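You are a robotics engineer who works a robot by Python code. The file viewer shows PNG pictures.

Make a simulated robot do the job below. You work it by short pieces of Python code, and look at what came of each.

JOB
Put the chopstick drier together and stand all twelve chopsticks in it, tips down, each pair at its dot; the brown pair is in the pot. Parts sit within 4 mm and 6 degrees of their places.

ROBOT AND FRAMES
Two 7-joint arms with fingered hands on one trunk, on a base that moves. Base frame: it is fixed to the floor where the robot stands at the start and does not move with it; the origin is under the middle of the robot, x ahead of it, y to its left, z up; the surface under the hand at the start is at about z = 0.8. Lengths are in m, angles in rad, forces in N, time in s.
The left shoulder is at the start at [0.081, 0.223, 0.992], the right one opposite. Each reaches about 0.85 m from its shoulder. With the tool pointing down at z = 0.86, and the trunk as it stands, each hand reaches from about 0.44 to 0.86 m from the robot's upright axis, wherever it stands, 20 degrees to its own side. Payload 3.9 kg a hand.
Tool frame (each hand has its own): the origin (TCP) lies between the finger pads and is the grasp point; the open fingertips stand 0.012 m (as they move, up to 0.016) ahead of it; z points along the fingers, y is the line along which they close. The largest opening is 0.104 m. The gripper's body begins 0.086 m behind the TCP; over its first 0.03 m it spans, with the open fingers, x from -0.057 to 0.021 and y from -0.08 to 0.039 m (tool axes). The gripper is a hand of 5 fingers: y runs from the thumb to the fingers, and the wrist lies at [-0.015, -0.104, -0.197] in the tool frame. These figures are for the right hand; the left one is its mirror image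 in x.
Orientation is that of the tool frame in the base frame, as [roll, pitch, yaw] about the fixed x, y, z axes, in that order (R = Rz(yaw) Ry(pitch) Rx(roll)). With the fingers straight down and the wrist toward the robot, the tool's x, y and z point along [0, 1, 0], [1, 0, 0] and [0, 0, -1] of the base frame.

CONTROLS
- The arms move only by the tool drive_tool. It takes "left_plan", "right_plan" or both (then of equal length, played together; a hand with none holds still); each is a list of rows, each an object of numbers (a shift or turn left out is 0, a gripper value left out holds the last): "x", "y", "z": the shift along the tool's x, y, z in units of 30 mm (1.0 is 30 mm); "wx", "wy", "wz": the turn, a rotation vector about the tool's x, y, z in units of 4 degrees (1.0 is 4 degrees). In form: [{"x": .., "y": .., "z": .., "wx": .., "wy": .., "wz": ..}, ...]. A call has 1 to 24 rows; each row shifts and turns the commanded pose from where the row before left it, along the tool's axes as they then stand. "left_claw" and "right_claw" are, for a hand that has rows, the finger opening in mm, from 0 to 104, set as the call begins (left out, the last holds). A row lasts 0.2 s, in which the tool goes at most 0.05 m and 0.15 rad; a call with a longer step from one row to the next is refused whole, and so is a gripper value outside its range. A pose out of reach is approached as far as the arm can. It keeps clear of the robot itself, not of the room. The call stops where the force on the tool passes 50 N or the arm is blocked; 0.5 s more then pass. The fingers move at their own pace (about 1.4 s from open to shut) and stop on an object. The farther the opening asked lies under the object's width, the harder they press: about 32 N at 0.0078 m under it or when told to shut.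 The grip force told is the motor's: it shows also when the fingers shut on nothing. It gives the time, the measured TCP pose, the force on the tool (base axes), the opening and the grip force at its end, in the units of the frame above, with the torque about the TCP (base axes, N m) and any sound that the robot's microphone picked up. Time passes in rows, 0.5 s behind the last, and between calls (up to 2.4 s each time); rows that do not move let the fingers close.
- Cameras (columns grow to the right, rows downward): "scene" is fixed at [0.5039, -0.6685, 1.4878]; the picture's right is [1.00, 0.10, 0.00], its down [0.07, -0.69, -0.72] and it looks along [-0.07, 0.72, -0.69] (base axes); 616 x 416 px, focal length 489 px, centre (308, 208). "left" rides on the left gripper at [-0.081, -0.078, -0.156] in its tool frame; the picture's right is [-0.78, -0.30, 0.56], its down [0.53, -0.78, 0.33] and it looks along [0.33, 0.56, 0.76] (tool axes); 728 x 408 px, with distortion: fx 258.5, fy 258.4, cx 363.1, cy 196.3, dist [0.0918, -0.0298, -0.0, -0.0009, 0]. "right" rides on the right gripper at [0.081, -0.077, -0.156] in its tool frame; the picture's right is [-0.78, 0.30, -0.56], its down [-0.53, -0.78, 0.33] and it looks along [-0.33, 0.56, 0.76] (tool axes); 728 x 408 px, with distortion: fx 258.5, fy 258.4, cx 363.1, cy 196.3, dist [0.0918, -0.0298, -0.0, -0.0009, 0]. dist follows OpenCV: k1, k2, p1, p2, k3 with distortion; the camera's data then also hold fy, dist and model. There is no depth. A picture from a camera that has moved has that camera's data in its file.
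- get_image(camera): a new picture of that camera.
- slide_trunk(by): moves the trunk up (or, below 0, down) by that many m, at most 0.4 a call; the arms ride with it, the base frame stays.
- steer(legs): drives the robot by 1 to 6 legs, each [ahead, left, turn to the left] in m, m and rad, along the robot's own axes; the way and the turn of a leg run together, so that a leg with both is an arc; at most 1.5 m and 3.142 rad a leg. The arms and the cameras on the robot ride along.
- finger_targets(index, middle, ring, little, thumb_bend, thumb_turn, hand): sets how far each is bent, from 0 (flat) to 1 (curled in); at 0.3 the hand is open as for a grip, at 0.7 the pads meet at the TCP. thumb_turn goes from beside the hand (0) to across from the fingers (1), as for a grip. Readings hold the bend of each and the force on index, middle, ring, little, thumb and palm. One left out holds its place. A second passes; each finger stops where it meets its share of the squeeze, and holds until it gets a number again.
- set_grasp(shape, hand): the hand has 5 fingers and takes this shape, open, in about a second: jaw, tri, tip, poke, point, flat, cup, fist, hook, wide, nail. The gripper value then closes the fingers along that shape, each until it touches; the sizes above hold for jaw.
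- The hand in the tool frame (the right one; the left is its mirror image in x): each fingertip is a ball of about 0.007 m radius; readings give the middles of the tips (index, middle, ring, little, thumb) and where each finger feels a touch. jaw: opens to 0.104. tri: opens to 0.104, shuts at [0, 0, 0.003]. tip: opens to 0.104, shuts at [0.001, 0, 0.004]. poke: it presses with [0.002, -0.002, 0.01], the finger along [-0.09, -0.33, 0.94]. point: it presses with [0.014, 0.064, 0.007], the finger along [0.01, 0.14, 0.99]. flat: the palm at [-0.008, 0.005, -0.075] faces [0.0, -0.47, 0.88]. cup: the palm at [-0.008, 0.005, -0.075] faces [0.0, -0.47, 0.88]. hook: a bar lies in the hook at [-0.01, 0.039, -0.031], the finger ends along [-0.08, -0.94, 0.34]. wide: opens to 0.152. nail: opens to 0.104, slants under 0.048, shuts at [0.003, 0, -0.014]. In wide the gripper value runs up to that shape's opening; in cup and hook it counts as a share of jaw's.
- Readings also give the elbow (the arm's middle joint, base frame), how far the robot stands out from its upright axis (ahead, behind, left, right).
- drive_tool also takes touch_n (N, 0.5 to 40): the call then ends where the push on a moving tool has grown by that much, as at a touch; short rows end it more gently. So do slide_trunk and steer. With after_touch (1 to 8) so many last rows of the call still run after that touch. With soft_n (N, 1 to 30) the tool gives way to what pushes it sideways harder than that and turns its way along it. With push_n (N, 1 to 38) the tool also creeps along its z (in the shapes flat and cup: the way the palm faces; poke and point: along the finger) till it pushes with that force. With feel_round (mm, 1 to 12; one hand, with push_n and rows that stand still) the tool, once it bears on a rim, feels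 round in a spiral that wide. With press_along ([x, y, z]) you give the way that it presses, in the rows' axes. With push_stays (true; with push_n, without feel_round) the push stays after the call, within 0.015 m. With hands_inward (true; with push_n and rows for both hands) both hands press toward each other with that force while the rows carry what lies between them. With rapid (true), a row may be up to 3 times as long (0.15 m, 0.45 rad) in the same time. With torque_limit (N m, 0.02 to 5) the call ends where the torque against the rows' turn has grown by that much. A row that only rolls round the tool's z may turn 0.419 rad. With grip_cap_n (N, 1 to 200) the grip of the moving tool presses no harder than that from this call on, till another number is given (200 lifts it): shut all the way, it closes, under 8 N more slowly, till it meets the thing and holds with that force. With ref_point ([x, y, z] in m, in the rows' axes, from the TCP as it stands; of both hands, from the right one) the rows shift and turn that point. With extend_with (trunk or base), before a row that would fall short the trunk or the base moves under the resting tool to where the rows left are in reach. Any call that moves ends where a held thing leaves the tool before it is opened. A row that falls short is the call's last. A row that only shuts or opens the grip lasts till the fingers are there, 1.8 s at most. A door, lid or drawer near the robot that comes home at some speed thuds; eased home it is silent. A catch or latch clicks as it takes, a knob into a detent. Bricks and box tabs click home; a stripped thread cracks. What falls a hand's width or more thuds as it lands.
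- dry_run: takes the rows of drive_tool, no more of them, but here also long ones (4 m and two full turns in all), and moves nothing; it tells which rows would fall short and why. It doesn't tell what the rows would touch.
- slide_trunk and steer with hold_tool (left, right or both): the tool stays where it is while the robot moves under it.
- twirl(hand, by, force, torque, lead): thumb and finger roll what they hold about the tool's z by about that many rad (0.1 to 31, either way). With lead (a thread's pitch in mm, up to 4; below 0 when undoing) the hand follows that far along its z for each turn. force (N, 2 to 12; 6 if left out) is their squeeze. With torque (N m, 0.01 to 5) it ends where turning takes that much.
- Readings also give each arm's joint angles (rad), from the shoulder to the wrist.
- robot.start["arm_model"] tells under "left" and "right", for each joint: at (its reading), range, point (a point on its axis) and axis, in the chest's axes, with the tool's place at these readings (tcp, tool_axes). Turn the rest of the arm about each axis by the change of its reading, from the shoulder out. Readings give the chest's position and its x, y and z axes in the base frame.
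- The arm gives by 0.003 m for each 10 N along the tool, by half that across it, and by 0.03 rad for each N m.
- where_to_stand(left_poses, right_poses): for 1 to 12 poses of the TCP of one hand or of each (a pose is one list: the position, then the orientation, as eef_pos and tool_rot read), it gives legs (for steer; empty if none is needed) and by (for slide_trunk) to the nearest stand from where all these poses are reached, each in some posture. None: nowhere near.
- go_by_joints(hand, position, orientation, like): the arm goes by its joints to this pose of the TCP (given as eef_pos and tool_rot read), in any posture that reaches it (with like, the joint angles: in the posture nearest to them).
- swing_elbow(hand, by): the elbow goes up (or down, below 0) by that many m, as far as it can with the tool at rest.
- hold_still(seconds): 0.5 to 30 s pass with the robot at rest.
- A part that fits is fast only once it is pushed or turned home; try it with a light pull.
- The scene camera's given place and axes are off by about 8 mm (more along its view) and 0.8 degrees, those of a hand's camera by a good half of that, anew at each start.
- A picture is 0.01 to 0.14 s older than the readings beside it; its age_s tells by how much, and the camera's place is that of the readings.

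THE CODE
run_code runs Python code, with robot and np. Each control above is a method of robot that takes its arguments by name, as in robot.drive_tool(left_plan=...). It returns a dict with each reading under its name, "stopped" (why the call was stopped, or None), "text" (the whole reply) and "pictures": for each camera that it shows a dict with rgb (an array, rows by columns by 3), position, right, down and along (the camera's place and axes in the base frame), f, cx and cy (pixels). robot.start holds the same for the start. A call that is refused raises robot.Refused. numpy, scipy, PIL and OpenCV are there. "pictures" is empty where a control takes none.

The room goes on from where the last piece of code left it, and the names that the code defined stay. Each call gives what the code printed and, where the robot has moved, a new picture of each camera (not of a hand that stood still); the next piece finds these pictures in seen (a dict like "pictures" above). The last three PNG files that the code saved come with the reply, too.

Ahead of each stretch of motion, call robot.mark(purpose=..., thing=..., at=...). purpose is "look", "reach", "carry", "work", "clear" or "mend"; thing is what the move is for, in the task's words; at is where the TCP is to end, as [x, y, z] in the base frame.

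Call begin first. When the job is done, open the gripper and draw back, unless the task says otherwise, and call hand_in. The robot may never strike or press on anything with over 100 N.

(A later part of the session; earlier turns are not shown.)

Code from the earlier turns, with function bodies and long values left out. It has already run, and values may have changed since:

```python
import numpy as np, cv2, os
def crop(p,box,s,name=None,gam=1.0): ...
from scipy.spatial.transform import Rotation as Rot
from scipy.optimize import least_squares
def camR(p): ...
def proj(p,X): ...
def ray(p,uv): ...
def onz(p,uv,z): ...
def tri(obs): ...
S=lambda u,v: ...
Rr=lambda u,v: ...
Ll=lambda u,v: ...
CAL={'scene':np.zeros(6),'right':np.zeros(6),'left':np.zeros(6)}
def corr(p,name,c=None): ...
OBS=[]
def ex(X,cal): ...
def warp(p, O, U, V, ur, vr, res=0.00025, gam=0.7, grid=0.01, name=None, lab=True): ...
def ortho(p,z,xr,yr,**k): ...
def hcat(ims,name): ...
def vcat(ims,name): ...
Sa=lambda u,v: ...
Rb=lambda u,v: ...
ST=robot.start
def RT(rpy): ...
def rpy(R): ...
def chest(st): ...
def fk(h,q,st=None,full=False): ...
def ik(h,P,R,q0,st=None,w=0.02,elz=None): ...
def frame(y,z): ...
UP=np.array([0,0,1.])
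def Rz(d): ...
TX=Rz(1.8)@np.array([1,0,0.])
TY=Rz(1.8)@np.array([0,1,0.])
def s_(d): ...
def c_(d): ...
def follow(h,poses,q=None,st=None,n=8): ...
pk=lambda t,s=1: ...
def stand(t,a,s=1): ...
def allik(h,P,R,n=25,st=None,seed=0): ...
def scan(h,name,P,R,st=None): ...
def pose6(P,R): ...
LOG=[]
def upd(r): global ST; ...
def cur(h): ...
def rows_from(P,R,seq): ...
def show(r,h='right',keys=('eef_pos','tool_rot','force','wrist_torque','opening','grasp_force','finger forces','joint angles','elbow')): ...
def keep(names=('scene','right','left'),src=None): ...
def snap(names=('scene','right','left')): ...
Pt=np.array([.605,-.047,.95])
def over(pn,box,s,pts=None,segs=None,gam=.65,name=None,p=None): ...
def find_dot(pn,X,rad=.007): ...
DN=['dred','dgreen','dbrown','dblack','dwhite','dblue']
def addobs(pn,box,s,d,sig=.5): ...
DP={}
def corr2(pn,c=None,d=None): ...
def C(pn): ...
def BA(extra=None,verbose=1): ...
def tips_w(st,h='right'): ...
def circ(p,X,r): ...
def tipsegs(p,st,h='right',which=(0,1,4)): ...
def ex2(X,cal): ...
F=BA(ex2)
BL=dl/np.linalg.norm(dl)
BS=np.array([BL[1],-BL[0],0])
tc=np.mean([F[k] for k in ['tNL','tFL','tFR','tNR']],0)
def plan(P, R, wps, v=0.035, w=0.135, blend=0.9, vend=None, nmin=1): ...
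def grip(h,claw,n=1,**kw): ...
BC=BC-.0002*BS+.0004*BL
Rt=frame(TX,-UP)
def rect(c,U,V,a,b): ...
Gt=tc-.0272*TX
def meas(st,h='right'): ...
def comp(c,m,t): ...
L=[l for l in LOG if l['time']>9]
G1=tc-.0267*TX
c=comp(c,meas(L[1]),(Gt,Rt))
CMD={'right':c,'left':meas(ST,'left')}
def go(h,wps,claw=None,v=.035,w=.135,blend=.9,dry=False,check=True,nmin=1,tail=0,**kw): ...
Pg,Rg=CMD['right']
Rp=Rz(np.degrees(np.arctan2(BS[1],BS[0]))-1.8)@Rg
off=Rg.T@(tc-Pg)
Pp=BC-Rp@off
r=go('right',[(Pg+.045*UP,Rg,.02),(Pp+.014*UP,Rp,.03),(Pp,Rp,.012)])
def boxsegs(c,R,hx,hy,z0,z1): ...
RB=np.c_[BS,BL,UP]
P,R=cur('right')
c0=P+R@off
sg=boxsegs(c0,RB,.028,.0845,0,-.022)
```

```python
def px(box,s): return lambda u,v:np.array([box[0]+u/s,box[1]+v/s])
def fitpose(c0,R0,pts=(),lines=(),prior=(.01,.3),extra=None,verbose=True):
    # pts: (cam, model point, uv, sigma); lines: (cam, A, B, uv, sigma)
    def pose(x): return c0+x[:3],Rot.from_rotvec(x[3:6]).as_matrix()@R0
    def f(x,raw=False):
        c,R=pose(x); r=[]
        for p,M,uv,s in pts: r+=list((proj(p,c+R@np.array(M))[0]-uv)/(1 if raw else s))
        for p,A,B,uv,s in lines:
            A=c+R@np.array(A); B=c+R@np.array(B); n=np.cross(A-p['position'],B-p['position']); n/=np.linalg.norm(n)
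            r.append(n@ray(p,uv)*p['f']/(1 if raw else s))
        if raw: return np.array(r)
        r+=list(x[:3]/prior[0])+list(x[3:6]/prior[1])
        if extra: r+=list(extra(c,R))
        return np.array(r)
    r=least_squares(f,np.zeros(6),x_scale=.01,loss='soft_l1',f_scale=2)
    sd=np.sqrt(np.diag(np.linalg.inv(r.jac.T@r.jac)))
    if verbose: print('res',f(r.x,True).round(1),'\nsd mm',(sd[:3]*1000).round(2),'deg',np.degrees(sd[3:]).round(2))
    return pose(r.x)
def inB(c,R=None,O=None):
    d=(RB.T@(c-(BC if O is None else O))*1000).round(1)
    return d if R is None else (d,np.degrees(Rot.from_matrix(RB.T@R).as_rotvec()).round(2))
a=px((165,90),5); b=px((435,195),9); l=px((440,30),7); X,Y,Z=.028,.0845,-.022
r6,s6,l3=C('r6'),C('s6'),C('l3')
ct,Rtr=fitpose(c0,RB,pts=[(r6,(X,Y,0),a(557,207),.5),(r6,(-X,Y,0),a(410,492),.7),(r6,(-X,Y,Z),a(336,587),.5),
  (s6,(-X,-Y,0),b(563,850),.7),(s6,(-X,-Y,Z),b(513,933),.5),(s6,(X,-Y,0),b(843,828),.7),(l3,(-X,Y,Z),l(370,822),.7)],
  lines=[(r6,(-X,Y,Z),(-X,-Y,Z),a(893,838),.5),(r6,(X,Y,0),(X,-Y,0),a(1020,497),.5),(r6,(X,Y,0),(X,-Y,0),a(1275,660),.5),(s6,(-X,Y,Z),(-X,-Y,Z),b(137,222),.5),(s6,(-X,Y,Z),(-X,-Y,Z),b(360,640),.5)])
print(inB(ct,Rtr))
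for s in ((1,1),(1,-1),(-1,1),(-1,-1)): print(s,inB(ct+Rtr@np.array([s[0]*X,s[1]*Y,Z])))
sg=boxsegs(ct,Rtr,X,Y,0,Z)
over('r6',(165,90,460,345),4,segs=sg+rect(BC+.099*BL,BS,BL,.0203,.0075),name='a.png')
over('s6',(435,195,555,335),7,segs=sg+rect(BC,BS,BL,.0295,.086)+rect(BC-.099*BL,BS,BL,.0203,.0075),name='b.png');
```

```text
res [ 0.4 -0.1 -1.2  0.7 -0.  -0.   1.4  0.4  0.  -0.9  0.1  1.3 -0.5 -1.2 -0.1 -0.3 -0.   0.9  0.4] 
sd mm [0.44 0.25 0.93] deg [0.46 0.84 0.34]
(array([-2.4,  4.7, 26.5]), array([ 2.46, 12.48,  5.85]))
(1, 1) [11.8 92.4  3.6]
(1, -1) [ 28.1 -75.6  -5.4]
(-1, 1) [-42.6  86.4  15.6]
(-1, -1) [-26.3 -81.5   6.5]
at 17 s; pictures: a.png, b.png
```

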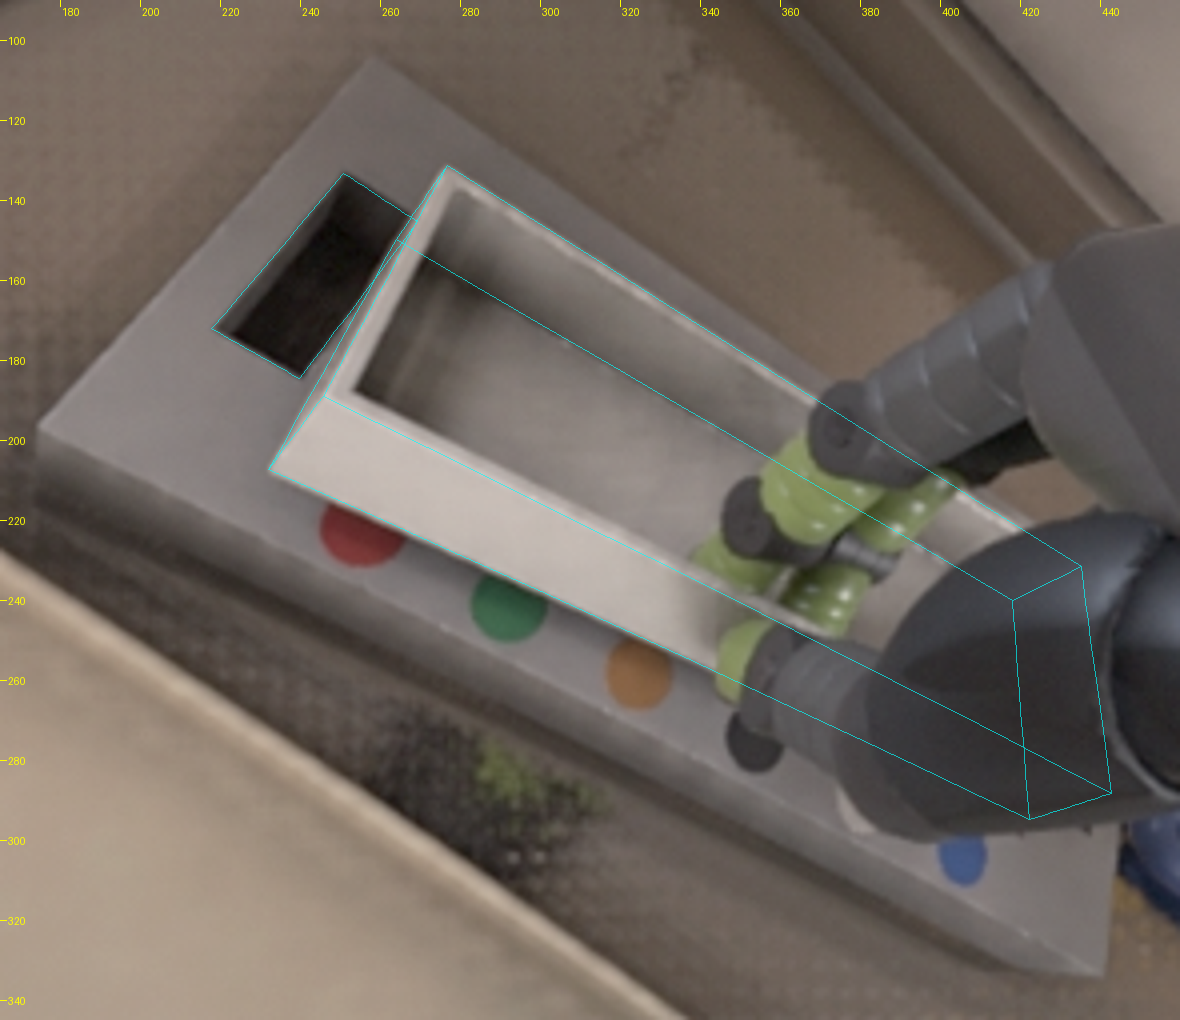

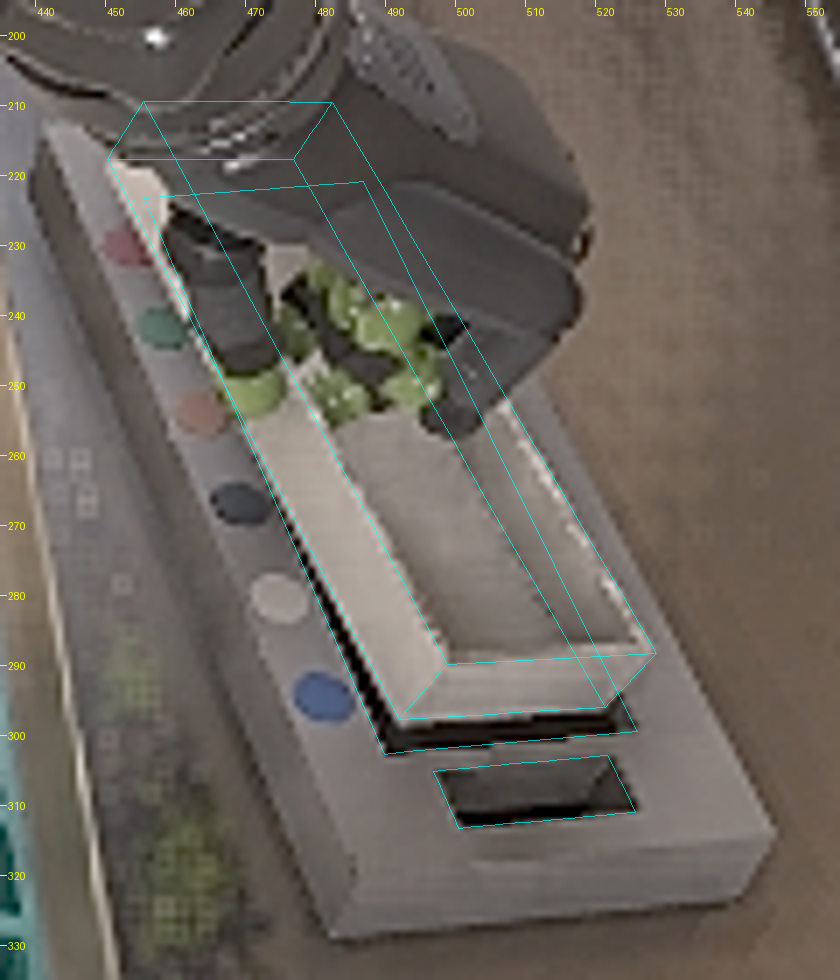

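```python
def move_obj(h,c,R,c2,R2):
    # commanded TCP pose that takes the held thing from (c,R) to (c2,R2)
    P,Rh=CMD[h]; D=R2@R.T; return c2+D@(P-c),D@Rh
Pn,Rn=move_obj('right',ct,Rtr,BC+.025*UP,RB); print(Pn,CMD['right'][0])
r=go('right',[(Pn,Rn)],v=.01,w=.07)
print(r['right_touch'],r['right_fingertips'])
```

```text
[ 0.7355 -0.1148  0.8489] [ 0.7323 -0.113   0.8555]
t 18.6 rows 6 stopped: None | at [ 0.7353 -0.1167  0.8479] err mm [-0.2 -1.9 -1. ] deg [0.09 0.08 0.06] F [0.3, 0.0, -1.3] open 0.0 ff [11.5, 9.3, 0.1, 0.1, 20.9, 0.1] q [ 1.28  0.46 -1.31  1.36  0.54 -1.01  0.94] elbow [0.3729, -0.3512, 1.023]
[[0.0107, -0.001, 0.0034], [-0.008, 0.0018, 0.0035], None, None, [0.0008, -0.0038, 0.0034]] [[0.0113, 0.0032, 0.0048], [-0.0076, 0.0053, 0.0037], [-0.0253, -0.0047, -0.0656], [-0.0378, -0.0055, -0.0697], [0.0005, -0.0066, 0.0019]]
at 19 s; pictures: scene, right
```

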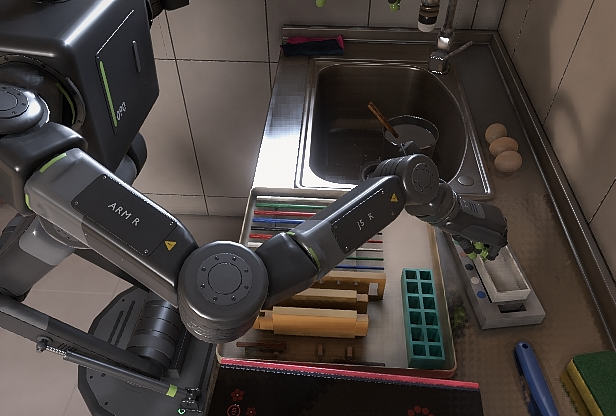

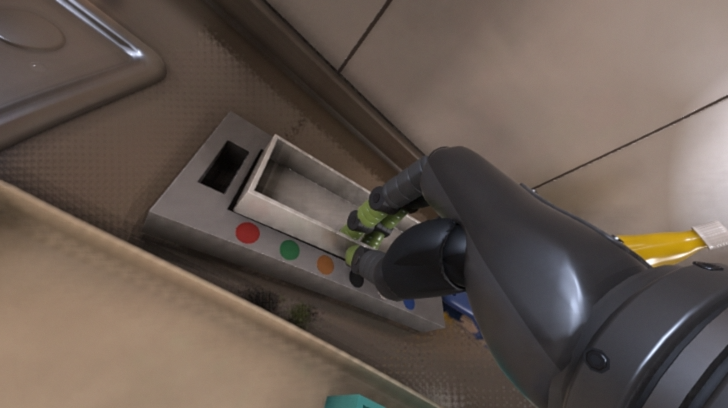

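```python
k=keep(('scene','right')); 
sg=boxsegs(BC+.025*UP,RB,X,Y,0,Z)
over(k[1],(165,90,460,345),5,segs=sg+rect(BC+.099*BL,BS,BL,.0203,.0075),pts={d:F[d] for d in DN},name='a.png')
over(k[0],(435,195,555,335),9,segs=sg+rect(BC,BS,BL,.0295,.086),name='b.png');
```

```text
kept ['s7', 'r7']
at 19 s; pictures: a.png, b.png
```

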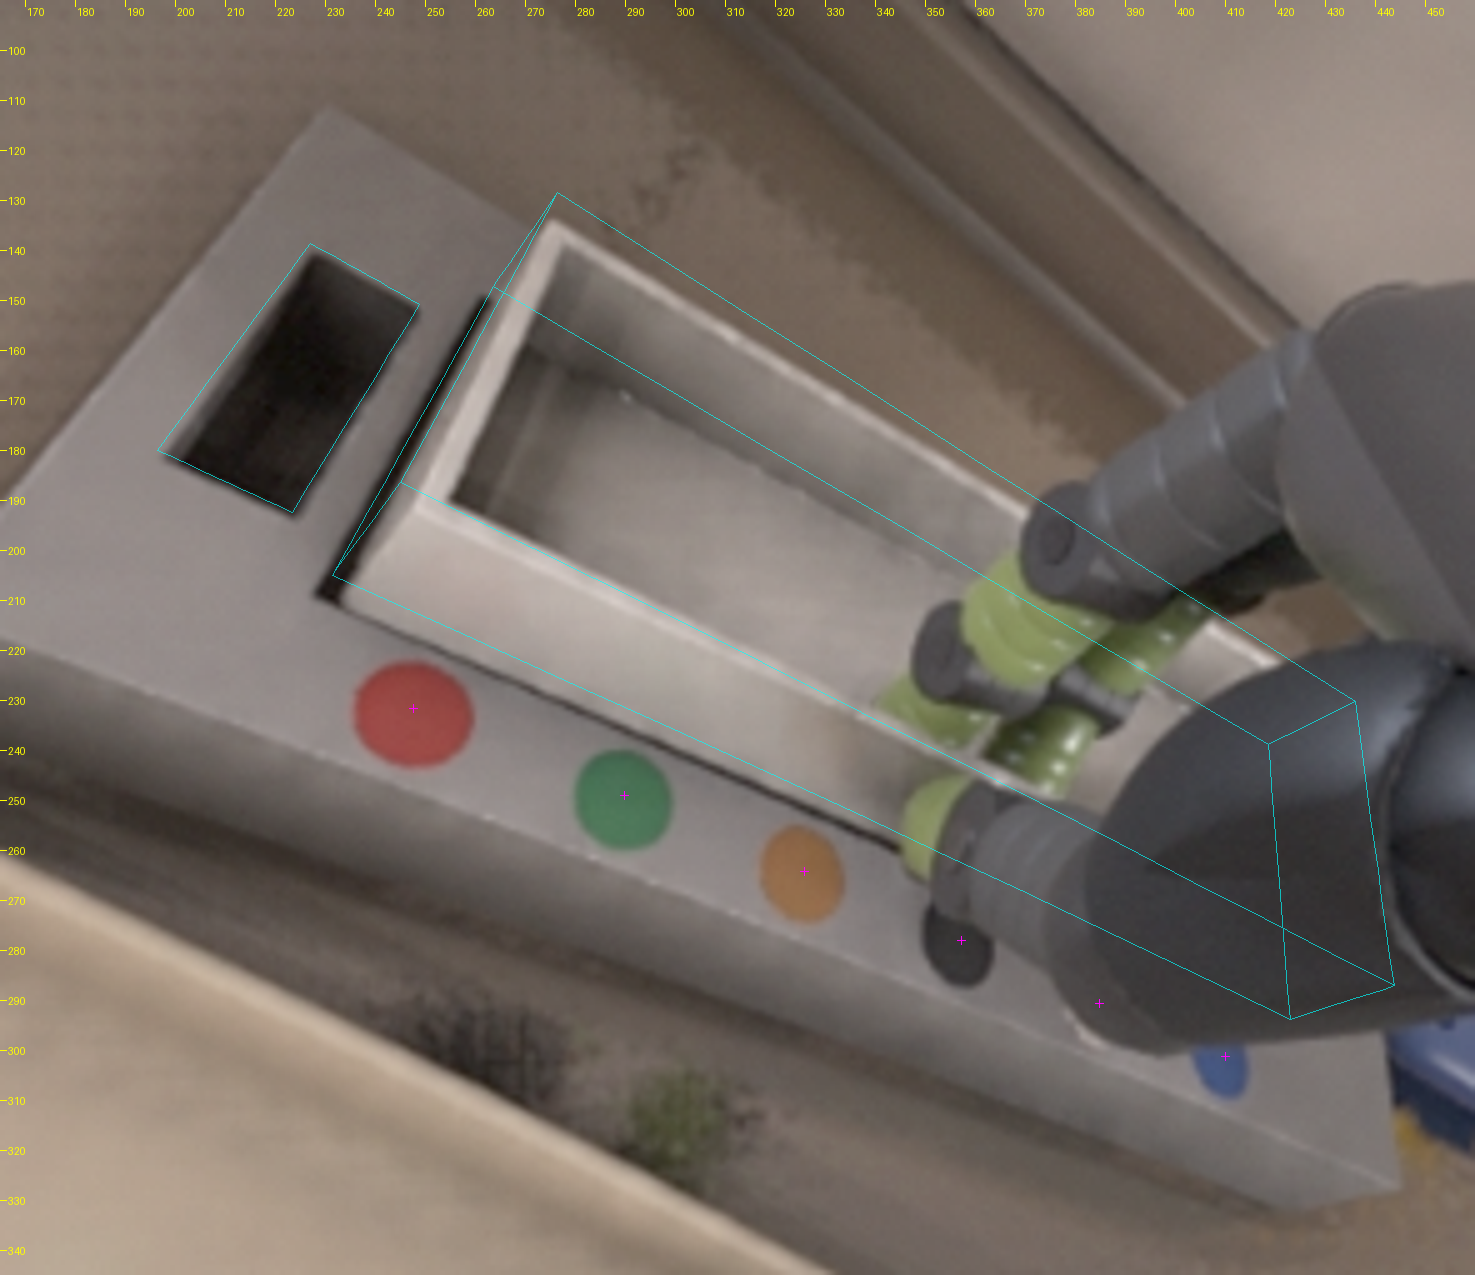

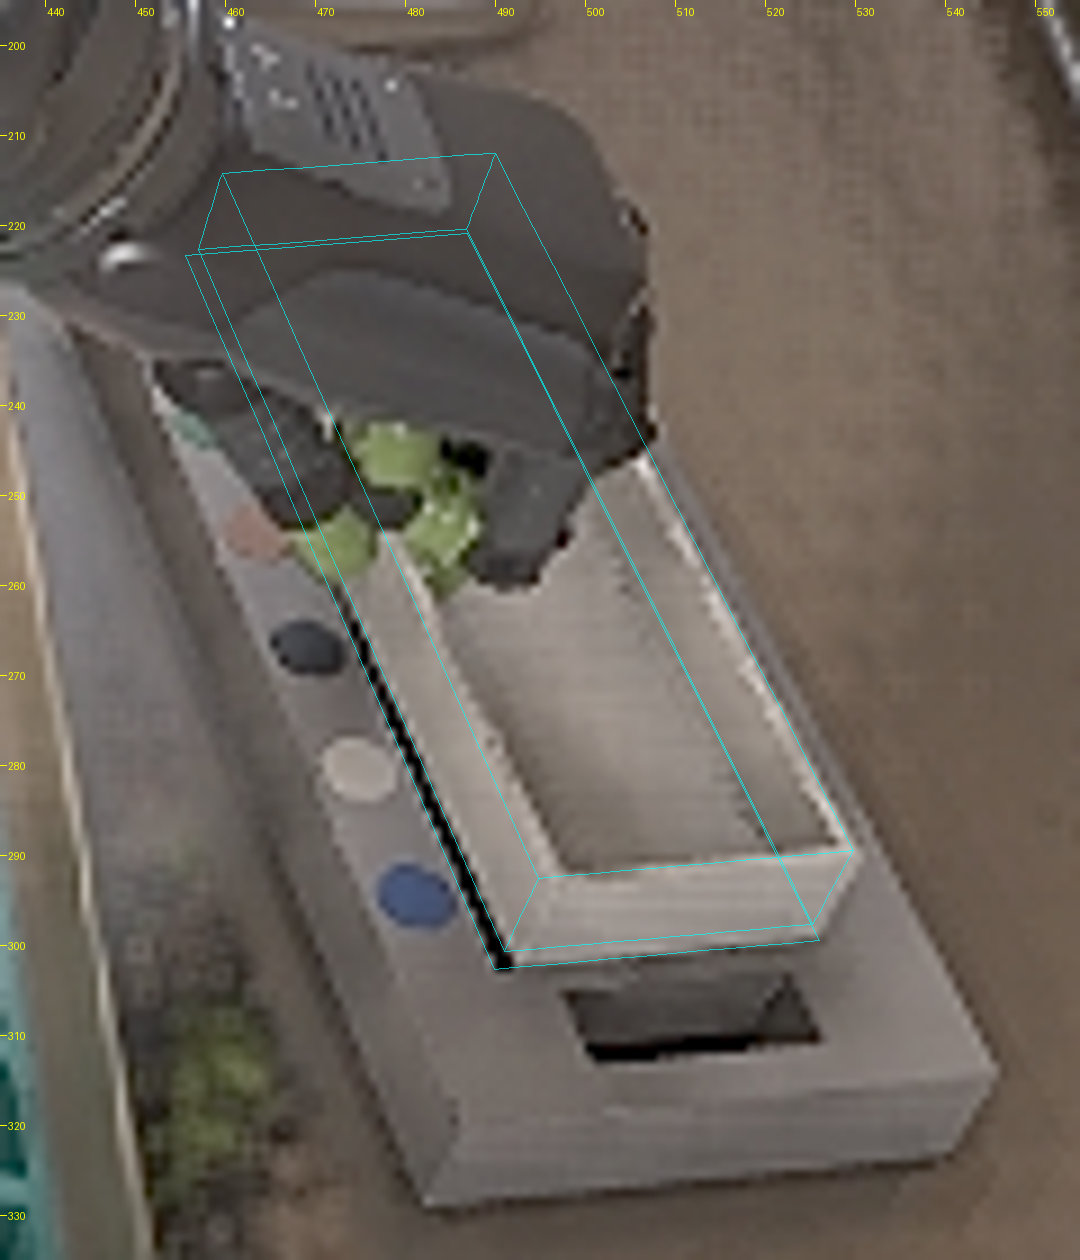

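```python
def adddots(pn,names):
    for k in names:
        o=find_dot(pn,F[k])
        if o and 125<o[2]<175: OBS.append((k,pn,o[0],0.3))
        else: print('skip',pn,k,o)
adddots('r4',['dred']); adddots('r6',['dbrown']); adddots('r7',['dred','dgreen','dbrown'])
addobs('r4',(225,70),5,dict(bFL=(666,62),bNL=(579,402),tNL=(94,628),tFL=(287,361),tip0=(75,855),tip1=(212,926),tip2=(337,988),tip3=(455,1045),tip4=(563,1101),tip5=(662,1152)))
addobs('r6',(165,90),5,dict(bFL=(468,68),bNL=(46,535),bNR=(1381,1219),dblue=(1203,1070)),.7)
addobs('r7',(165,90),5,dict(bFL=(328,103),bNR=(1400,1187)),.7)
OBS[:]=[o for o in OBS if not(o[0] in('bNR','bFR') and o[1] in('s0','r0'))]
addobs('s0',(435,195),9,dict(bNR=(459,1108),bFR=(996,1070)),.7); addobs('r0',(90,0),5,dict(bFR=(1206,487),bNR=(1163,650)),.7)
F=BA(ex2,0)
for n in CAL: print(n,np.degrees(CAL[n][:3]),CAL[n][3:]*1000)
for k in DN+['bNL','bFL','bFR','bNR']: print(k,inB(F[k]))
print({k:(v*1000).round(1) for k,v in DP.items() if k in('r4','r6','r7')})
```

```text
scene [-1.1358  0.0004 -0.0592] [-0.434   1.0877  9.3067]
right [0.1879 0.197  0.0315] [-0.6458  0.1099  0.4728]
left [-0.3014  0.1681 -0.0484] [-1.2523 -2.5828 -0.7712]
dred [-38.2  69.5   0. ]
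dgreen [-37.8  41.5   0.1]
dbrown [-37.7  13.4   0. ]
dblack [-38.  -14.6   0.2]
dwhite [-38.3 -42.3   0.4]
dblue [-37.8 -70.7   0.3]
bNL [-47.6 115.2  -0.8]
bFL [ 48.2 115.5  -0.7]
bFR [  48.9 -115.2    0.2]
bNR [ -46.4 -114.5    0.6]
{'r4': array([-0.1, -0.1,  0.2,  0.2,  0.3,  0.5]), 'r6': array([ 0. ,  0. ,  0.1, -0.1, -0.3, -0.6]), 'r7': array([-0.2, -0.1, -0.1, -0.3,  0.2,  0.4])}
at 19 s; pictures: none, as the robot has not moved
```

```python
BC=BC+.0004*BS-.0001*BL
a=px((165,90),5); b=px((435,195),9); r7,s7=C('r7'),C('s7')
ct,Rtr=fitpose(BC+.025*UP,RB,pts=[(r7,(X,Y,0),a(552,219),.5),(r7,(-X,Y,0),a(417,503),.7),(r7,(-X,Y,Z),a(336,600),.5),
  (s7,(-X,-Y,0),b(552,885),.7),(s7,(-X,-Y,Z),b(517,966),.5),(s7,(X,-Y,0),b(862,855),.5),(s7,(X,-Y,Z),b(822,938),.7)],
  lines=[(r7,(-X,Y,Z),(-X,-Y,Z),a(897,845),.5),(r7,(X,Y,0),(X,-Y,0),a(1028,513),.5),(r7,(X,Y,0),(X,-Y,0),a(1278,659),.5),(s7,(-X,Y,Z),(-X,-Y,Z),b(345,590),.5),(s7,(X,Y,0),(X,-Y,0),b(646,452),.5)])
print(inB(ct,Rtr))
for s in ((1,1),(1,-1),(-1,1),(-1,-1)): print(s,inB(ct+Rtr@np.array([s[0]*X,s[1]*Y,Z])))
```

```text
res [-0.3 -0.2 -1.2  0.5  0.9  0.1  0.1  0.4 -0.2 -0.4 -0.1  0.8 -0.6 -0.3  1.2  0.6 -0.4 -0.3 -0.6] 
sd mm [0.48 0.23 0.69] deg [0.42 0.78 0.35]
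(array([ 0.5, -1. , 22.5]), array([-0.18,  1.93,  1.21]))
(1, 1) [26.  84.  -0.7]
(1, -1) [ 29.6 -85.   -0.2]
(-1, 1) [-30.   82.8   1.2]
(-1, -1) [-26.4 -86.2   1.6]
at 19 s; pictures: none, as the robot has not moved
```

```python
Pn,Rn=move_obj('right',ct,Rtr,BC+.023*UP,RB@Rot.from_euler('y',1,degrees=True).as_matrix())
r=go('right',[(Pn,Rn,.002),(Pn-.0095*UP,Rn,.003)],w=.03,blend=.4,touch_n=3)
print(r['right_touch'],r['right_fingertips'])
k=keep(('scene','right'),r['pictures']); 
sg=boxsegs(BC+.0145*UP,RB,X,Y,0,-.0145)
over(k[1],(165,90,460,345),4,segs=sg,pts={d:F[d] for d in DN},name='a.png')
over(k[0],(435,195,555,335),7,segs=sg,name='b.png');
```

```text
t 20.3 rows 5 stopped: stopped in row 5 (right hand): the force on the tool changed by as much as was asked; the commanded pose now lies on the row's line, as far along as the tool got | at [ 0.7342 -0.1143  0.8426] err mm [-0.5 -0.9  3.1] deg [-0.26  0.39 -0.03] F [-0.6, 0.4, -1.0] open 0.0 ff [11.4, 10.6, 0.1, 0.1, 21.8, 0.0] q [ 1.26  0.46 -1.3   1.36  0.5  -1.02  0.98] elbow [0.3762, -0.3508, 1.0175]
[[0.0104, -0.0011, 0.0035], [-0.0061, 0.0016, 0.0032], None, None, [0.0021, -0.0032, 0.0038]] [[0.0113, 0.0032, 0.0048], [-0.0069, 0.006, 0.0037], [-0.0253, -0.0047, -0.0656], [-0.0378, -0.0055, -0.0697], [0.0001, -0.0071, 0.003]]
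kept ['s8', 'r8']
at 20 s; pictures: scene, right, a.png, b.png
```

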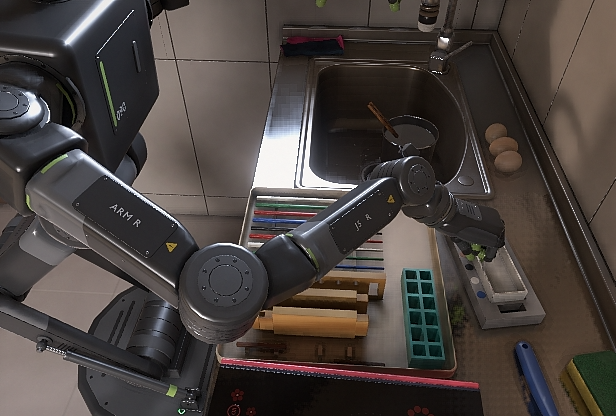

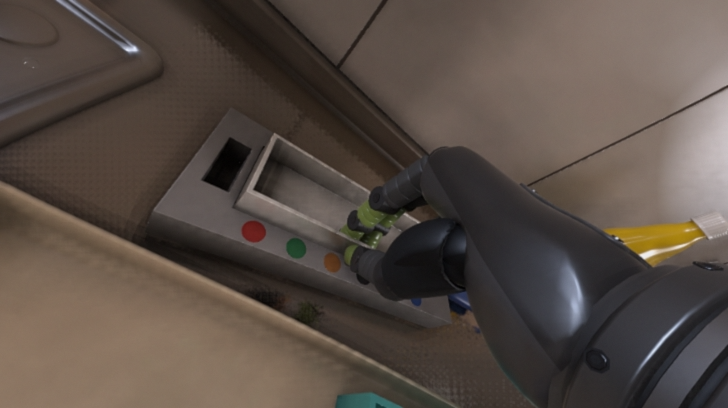

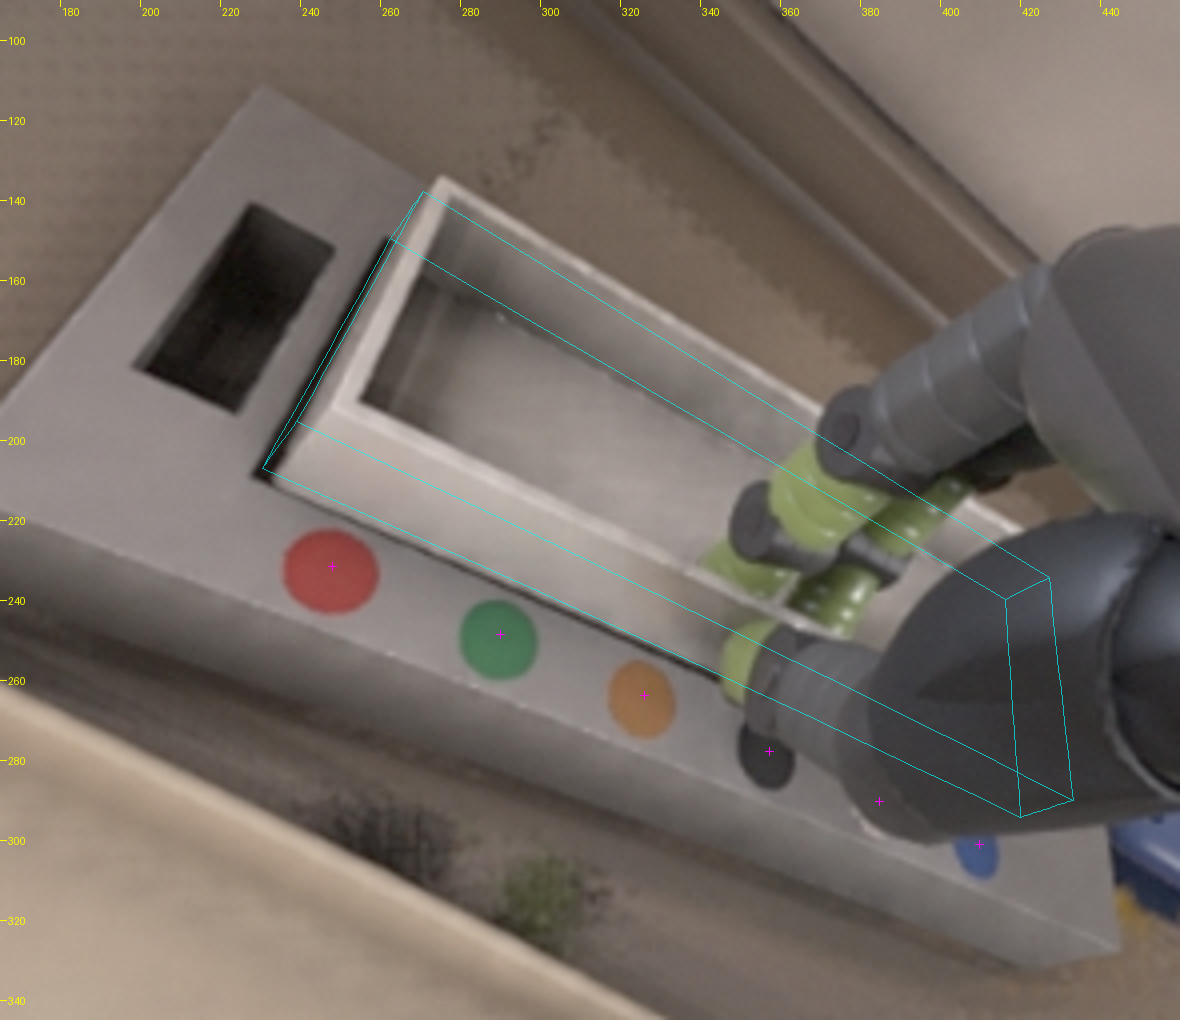

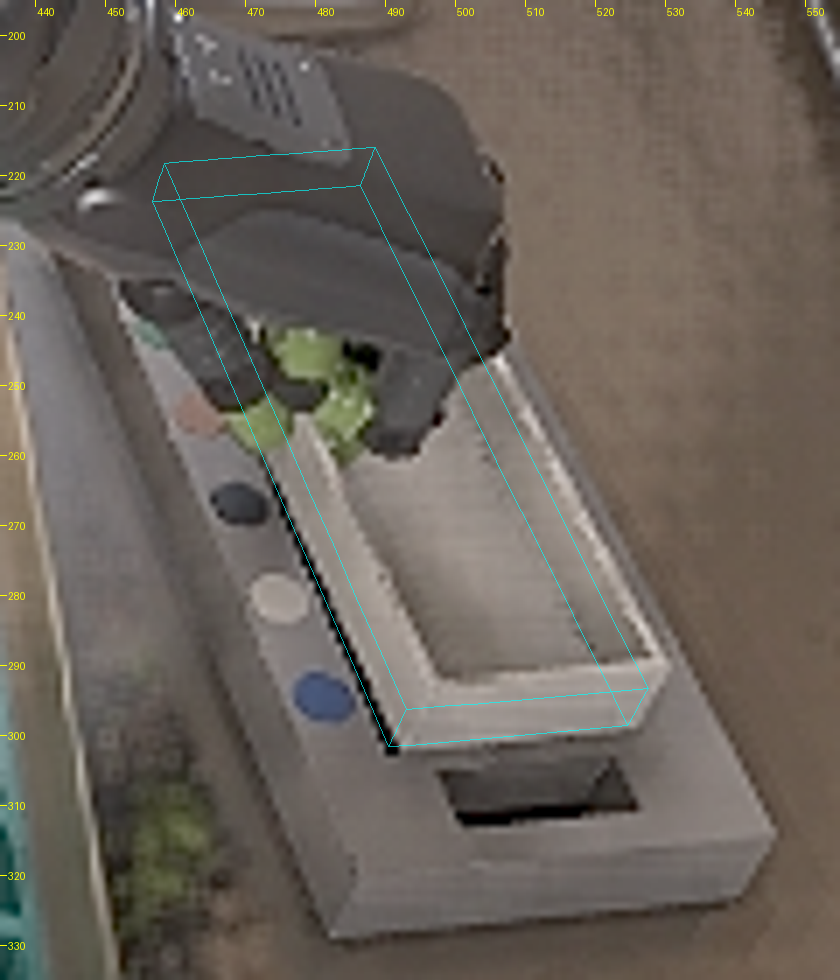

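```python
k=snap()
over(k[1],(165,90,460,345),4,segs=sg,pts={d:F[d] for d in DN},name='a.png')
over(k[0],(435,195,555,335),7,segs=sg,name='b.png');
```

```text
kept ['s9', 'r9', 'l4']
at 20 s; pictures: a.png, b.png
```

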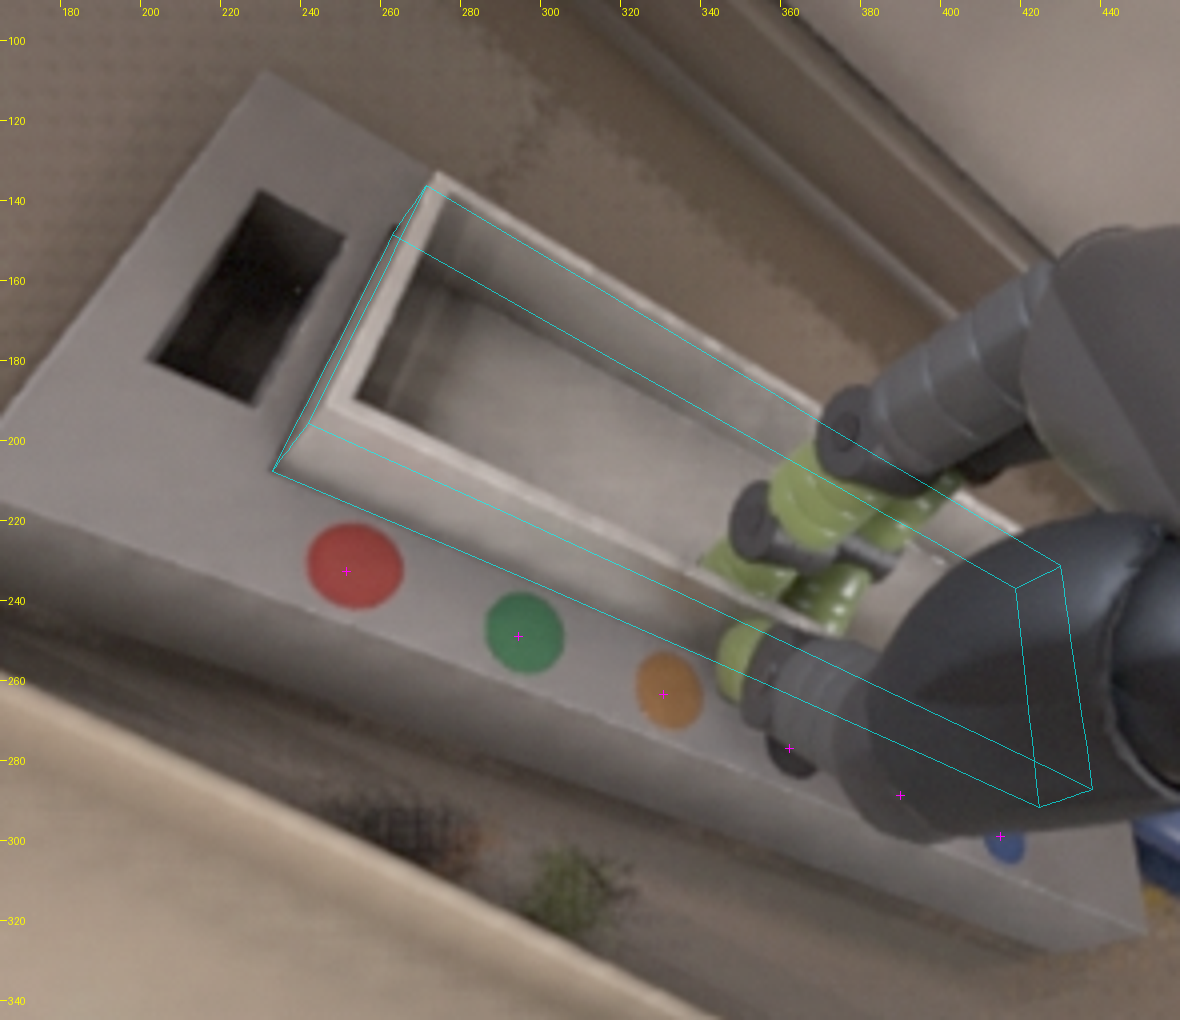

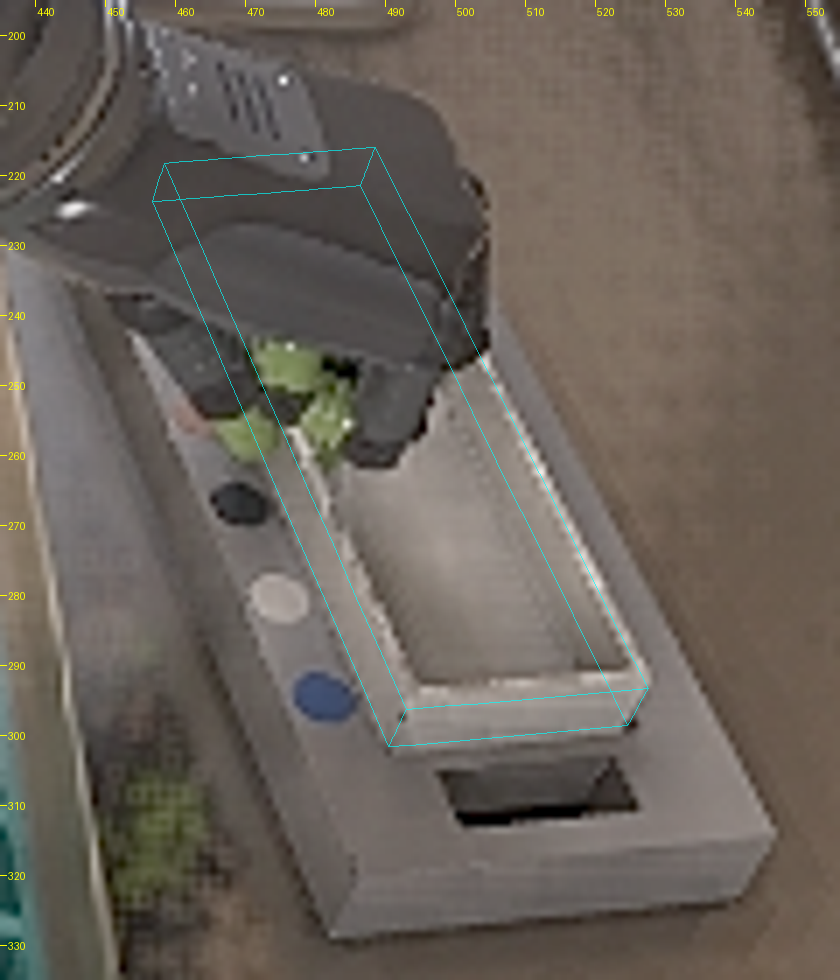

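```python
gc=np.mean([F[k] for k in ['gNL','gFL','gFR','gNR']],0); print(gc,[F[k] for k in ['gNL','gFL','gFR','gNR']])
robot.mark(purpose='clear',thing='drip tray',at=(CMD['right'][0]+.04*UP).tolist())
r=grip('right',16)
P,R=CMD['right']
robot.mark(purpose='reach',thing='grid',at=[float(gc[0]),float(gc[1]),0.835])
r=go('right',[(P+.035*UP,R,.018),(np.array([gc[0],gc[1],.905]),Rt)],v=.03)
```

```text
[ 0.6378 -0.2285  0.8366] [array([ 0.6112, -0.1497,  0.8366]), array([ 0.6591, -0.1474,  0.8361]), array([ 0.6643, -0.3075,  0.8374]), array([ 0.6166, -0.3094,  0.8362])]
t 21.9 stopped: None open 0.0224 grip 0.1 ff [0.0, 0.0, 0.0, 0.0, 3.7, 0.0] F [1.5, 0.6, 4.1] 
  tips [[0.0086, 0.0163, 0.0037], [-0.0076, 0.0162, 0.0037], [0.0006, -0.0188, 0.0025]] {'right_touch': [None, None, None, None, [0.0036, -0.0209, 0.0109]]}
t 24.9 rows 9 stopped: None | at [ 0.6378 -0.2277  0.9035] err mm [ 0.   0.8 -1.5] deg [ 0.48 -0.59  0.1 ] F [0.8, 0.8, -0.1] open 0.0182 ff [0.1, 0.0, 0.0, 0.0, 0.0, 0.1] q [ 1.31  0.84 -1.19  1.73  0.9  -1.26  0.84] elbow [0.3126, -0.4588, 1.0588]
at 25 s; pictures: scene, right
```

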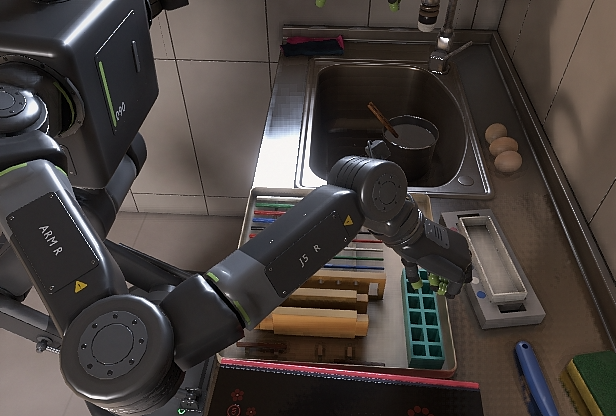

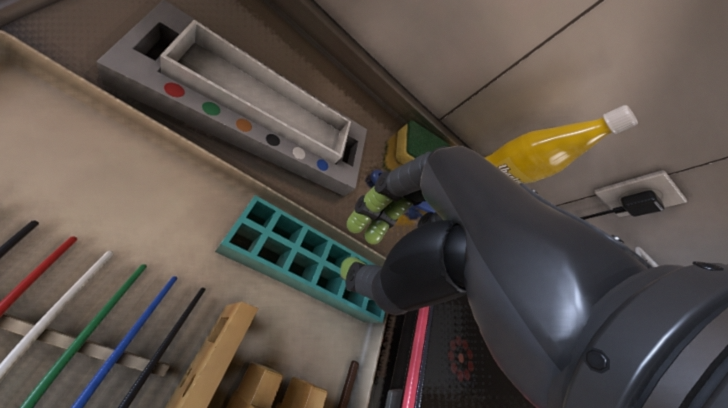

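```python
k=keep(('scene','right')); print(k)
for d in DN: print(d,[ (RB.T@o[1]*1000).round(1) if o else None for o in (find_dot(k[1],F[d]),)])
over(k[1],(90,0,380,205),4.5,segs=sg,pts={d:F[d] for d in DN},name='a.png')
over(k[0],(435,195,555,335),7,segs=sg,name='b.png')
hcat([ortho(C(k[1]),.8366,(.59,.69),(-.33,-.13),res=.0002),ortho(C('s1'),.8366,(.59,.69),(-.33,-.13),res=.0002)],'c.png')
```

```text
kept ['s10', 'r10']
['s10', 'r10']
dred [array([-1.8, -1.1,  0. ])]
dgreen [array([-1.6, -1. , -0. ])]
dbrown [array([-1.6, -0.7, -0. ])]
dblack [array([-1.7, -0.5, -0. ])]
dwhite [array([-2.1, -0.6, -0. ])]
dblue [array([-1.3, -0.1,  0. ])]
at 25 s; pictures: a.png, b.png, c.png
```

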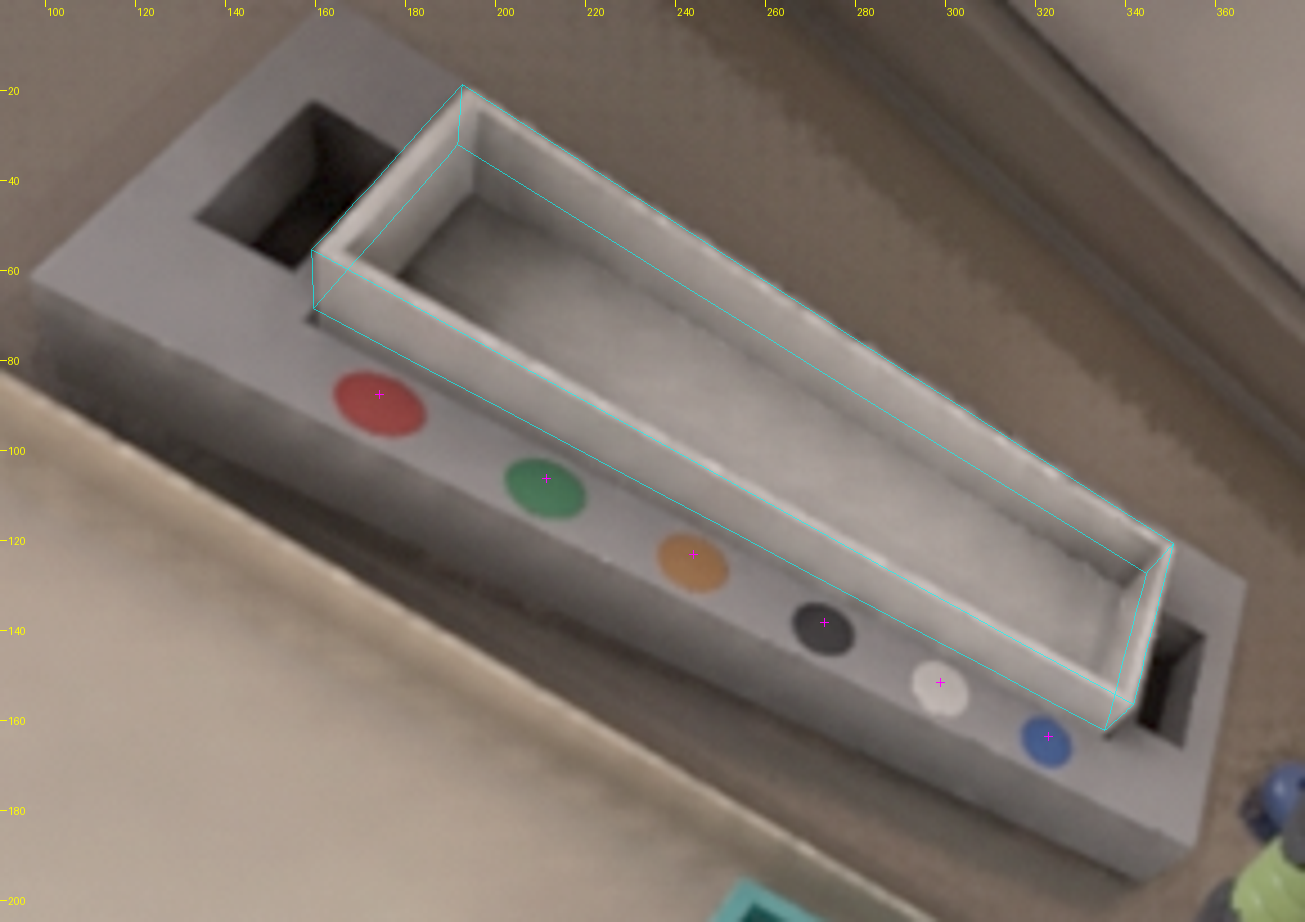

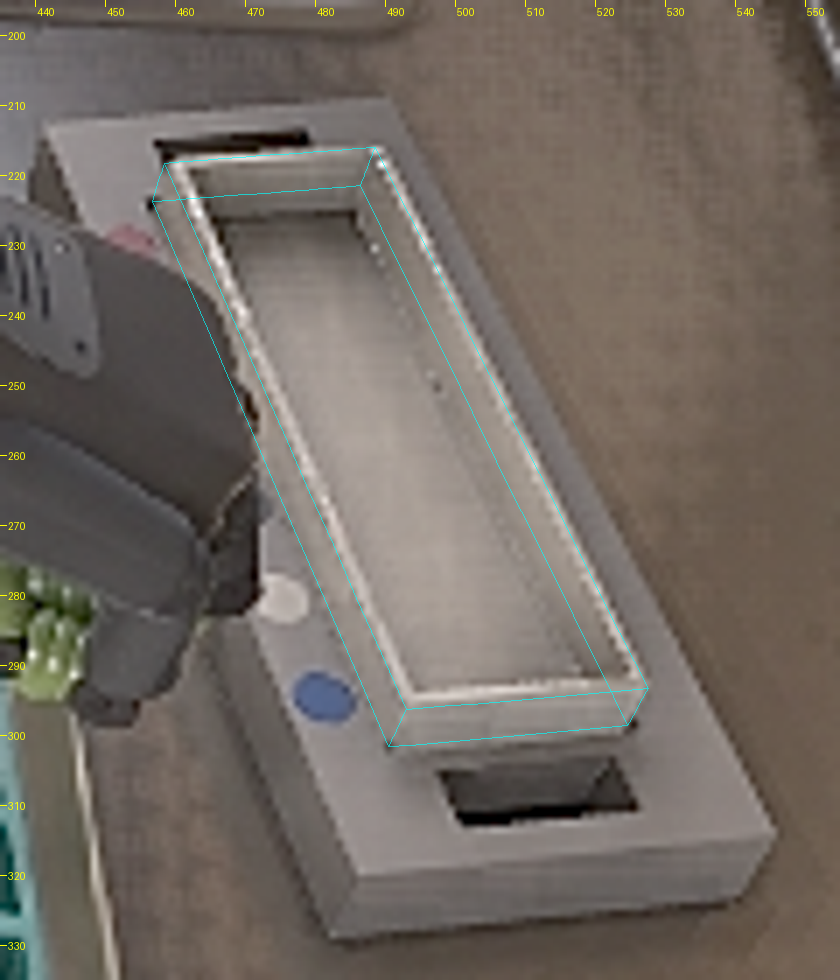

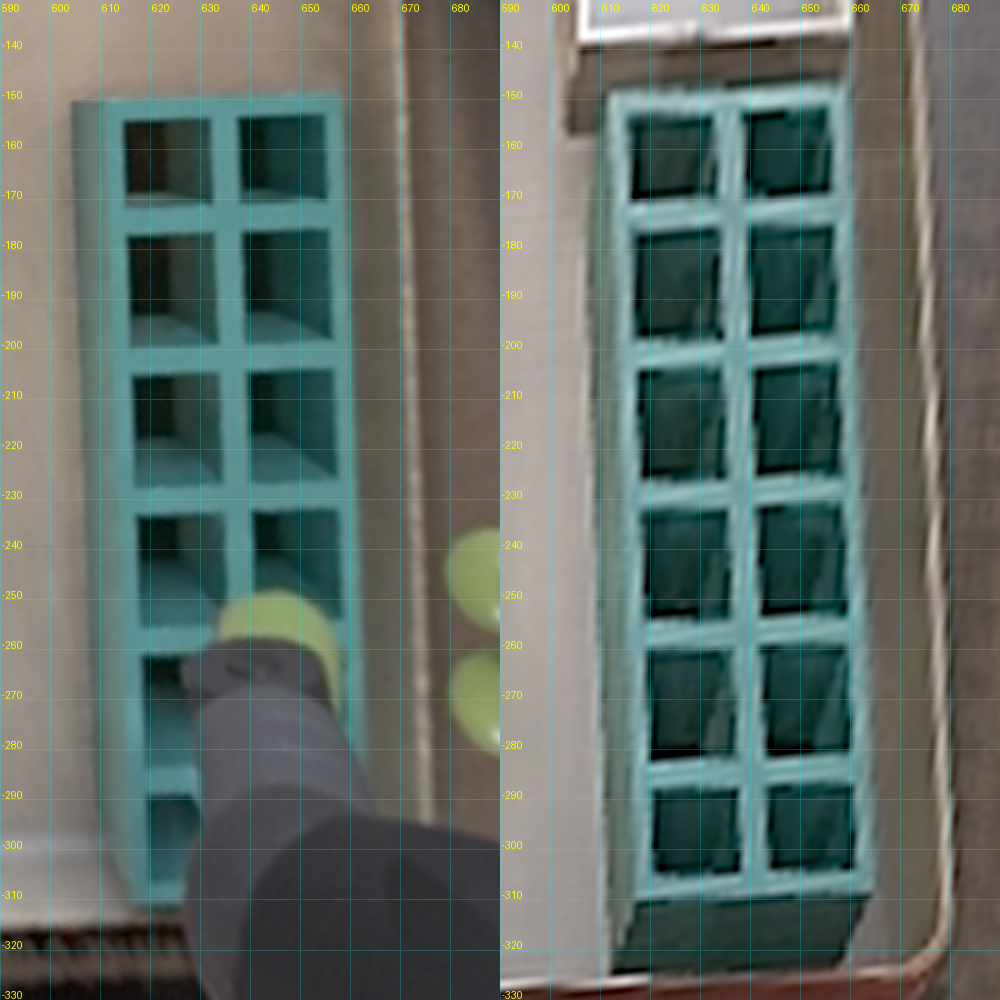

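```python
gc=np.array([.6368,-.2287,.8366])
r=go('right',[(gc-.001*TX+.018*UP,Rt)],claw=57,v=.012)
T=tips_w(ST); print(ST['right_fingertips'],[( (T[i]-gc)@TX*1000).round(1) for i in (0,1,4)])
k=snap(('scene','right'))
over(k[1],(200,110,460,340),5,segs=boxsegs(gc,np.c_[TX,TY,UP],.0238,.0805,0,-.03)+tipsegs(C(k[1]),ST),name='a.png');
```

```text
t 26.6 rows 6 stopped: None | at [ 0.635  -0.2291  0.8509] err mm [-0.8 -0.4 -3.7] deg [ 0.48 -0.59  0.1 ] F [-0.5, 0.5, 0.1] open 0.0564 ff [0.0, 0.1, 0.1, 0.0, 0.0, 0.0] q [ 1.24  0.84 -1.24  1.71  0.82 -1.17  0.88] elbow [0.3105, -0.4562, 1.0409]
[[0.009, 0.035, 0.0047], [-0.0085, 0.0354, 0.0043], [-0.0253, -0.0073, -0.0554], [-0.0363, -0.0078, -0.0612], [-0.0005, -0.0357, 0.0025]] [np.float64(33.2), np.float64(33.6), np.float64(-37.5)]
kept ['s11', 'r11']
at 27 s; pictures: scene, right, a.png
```

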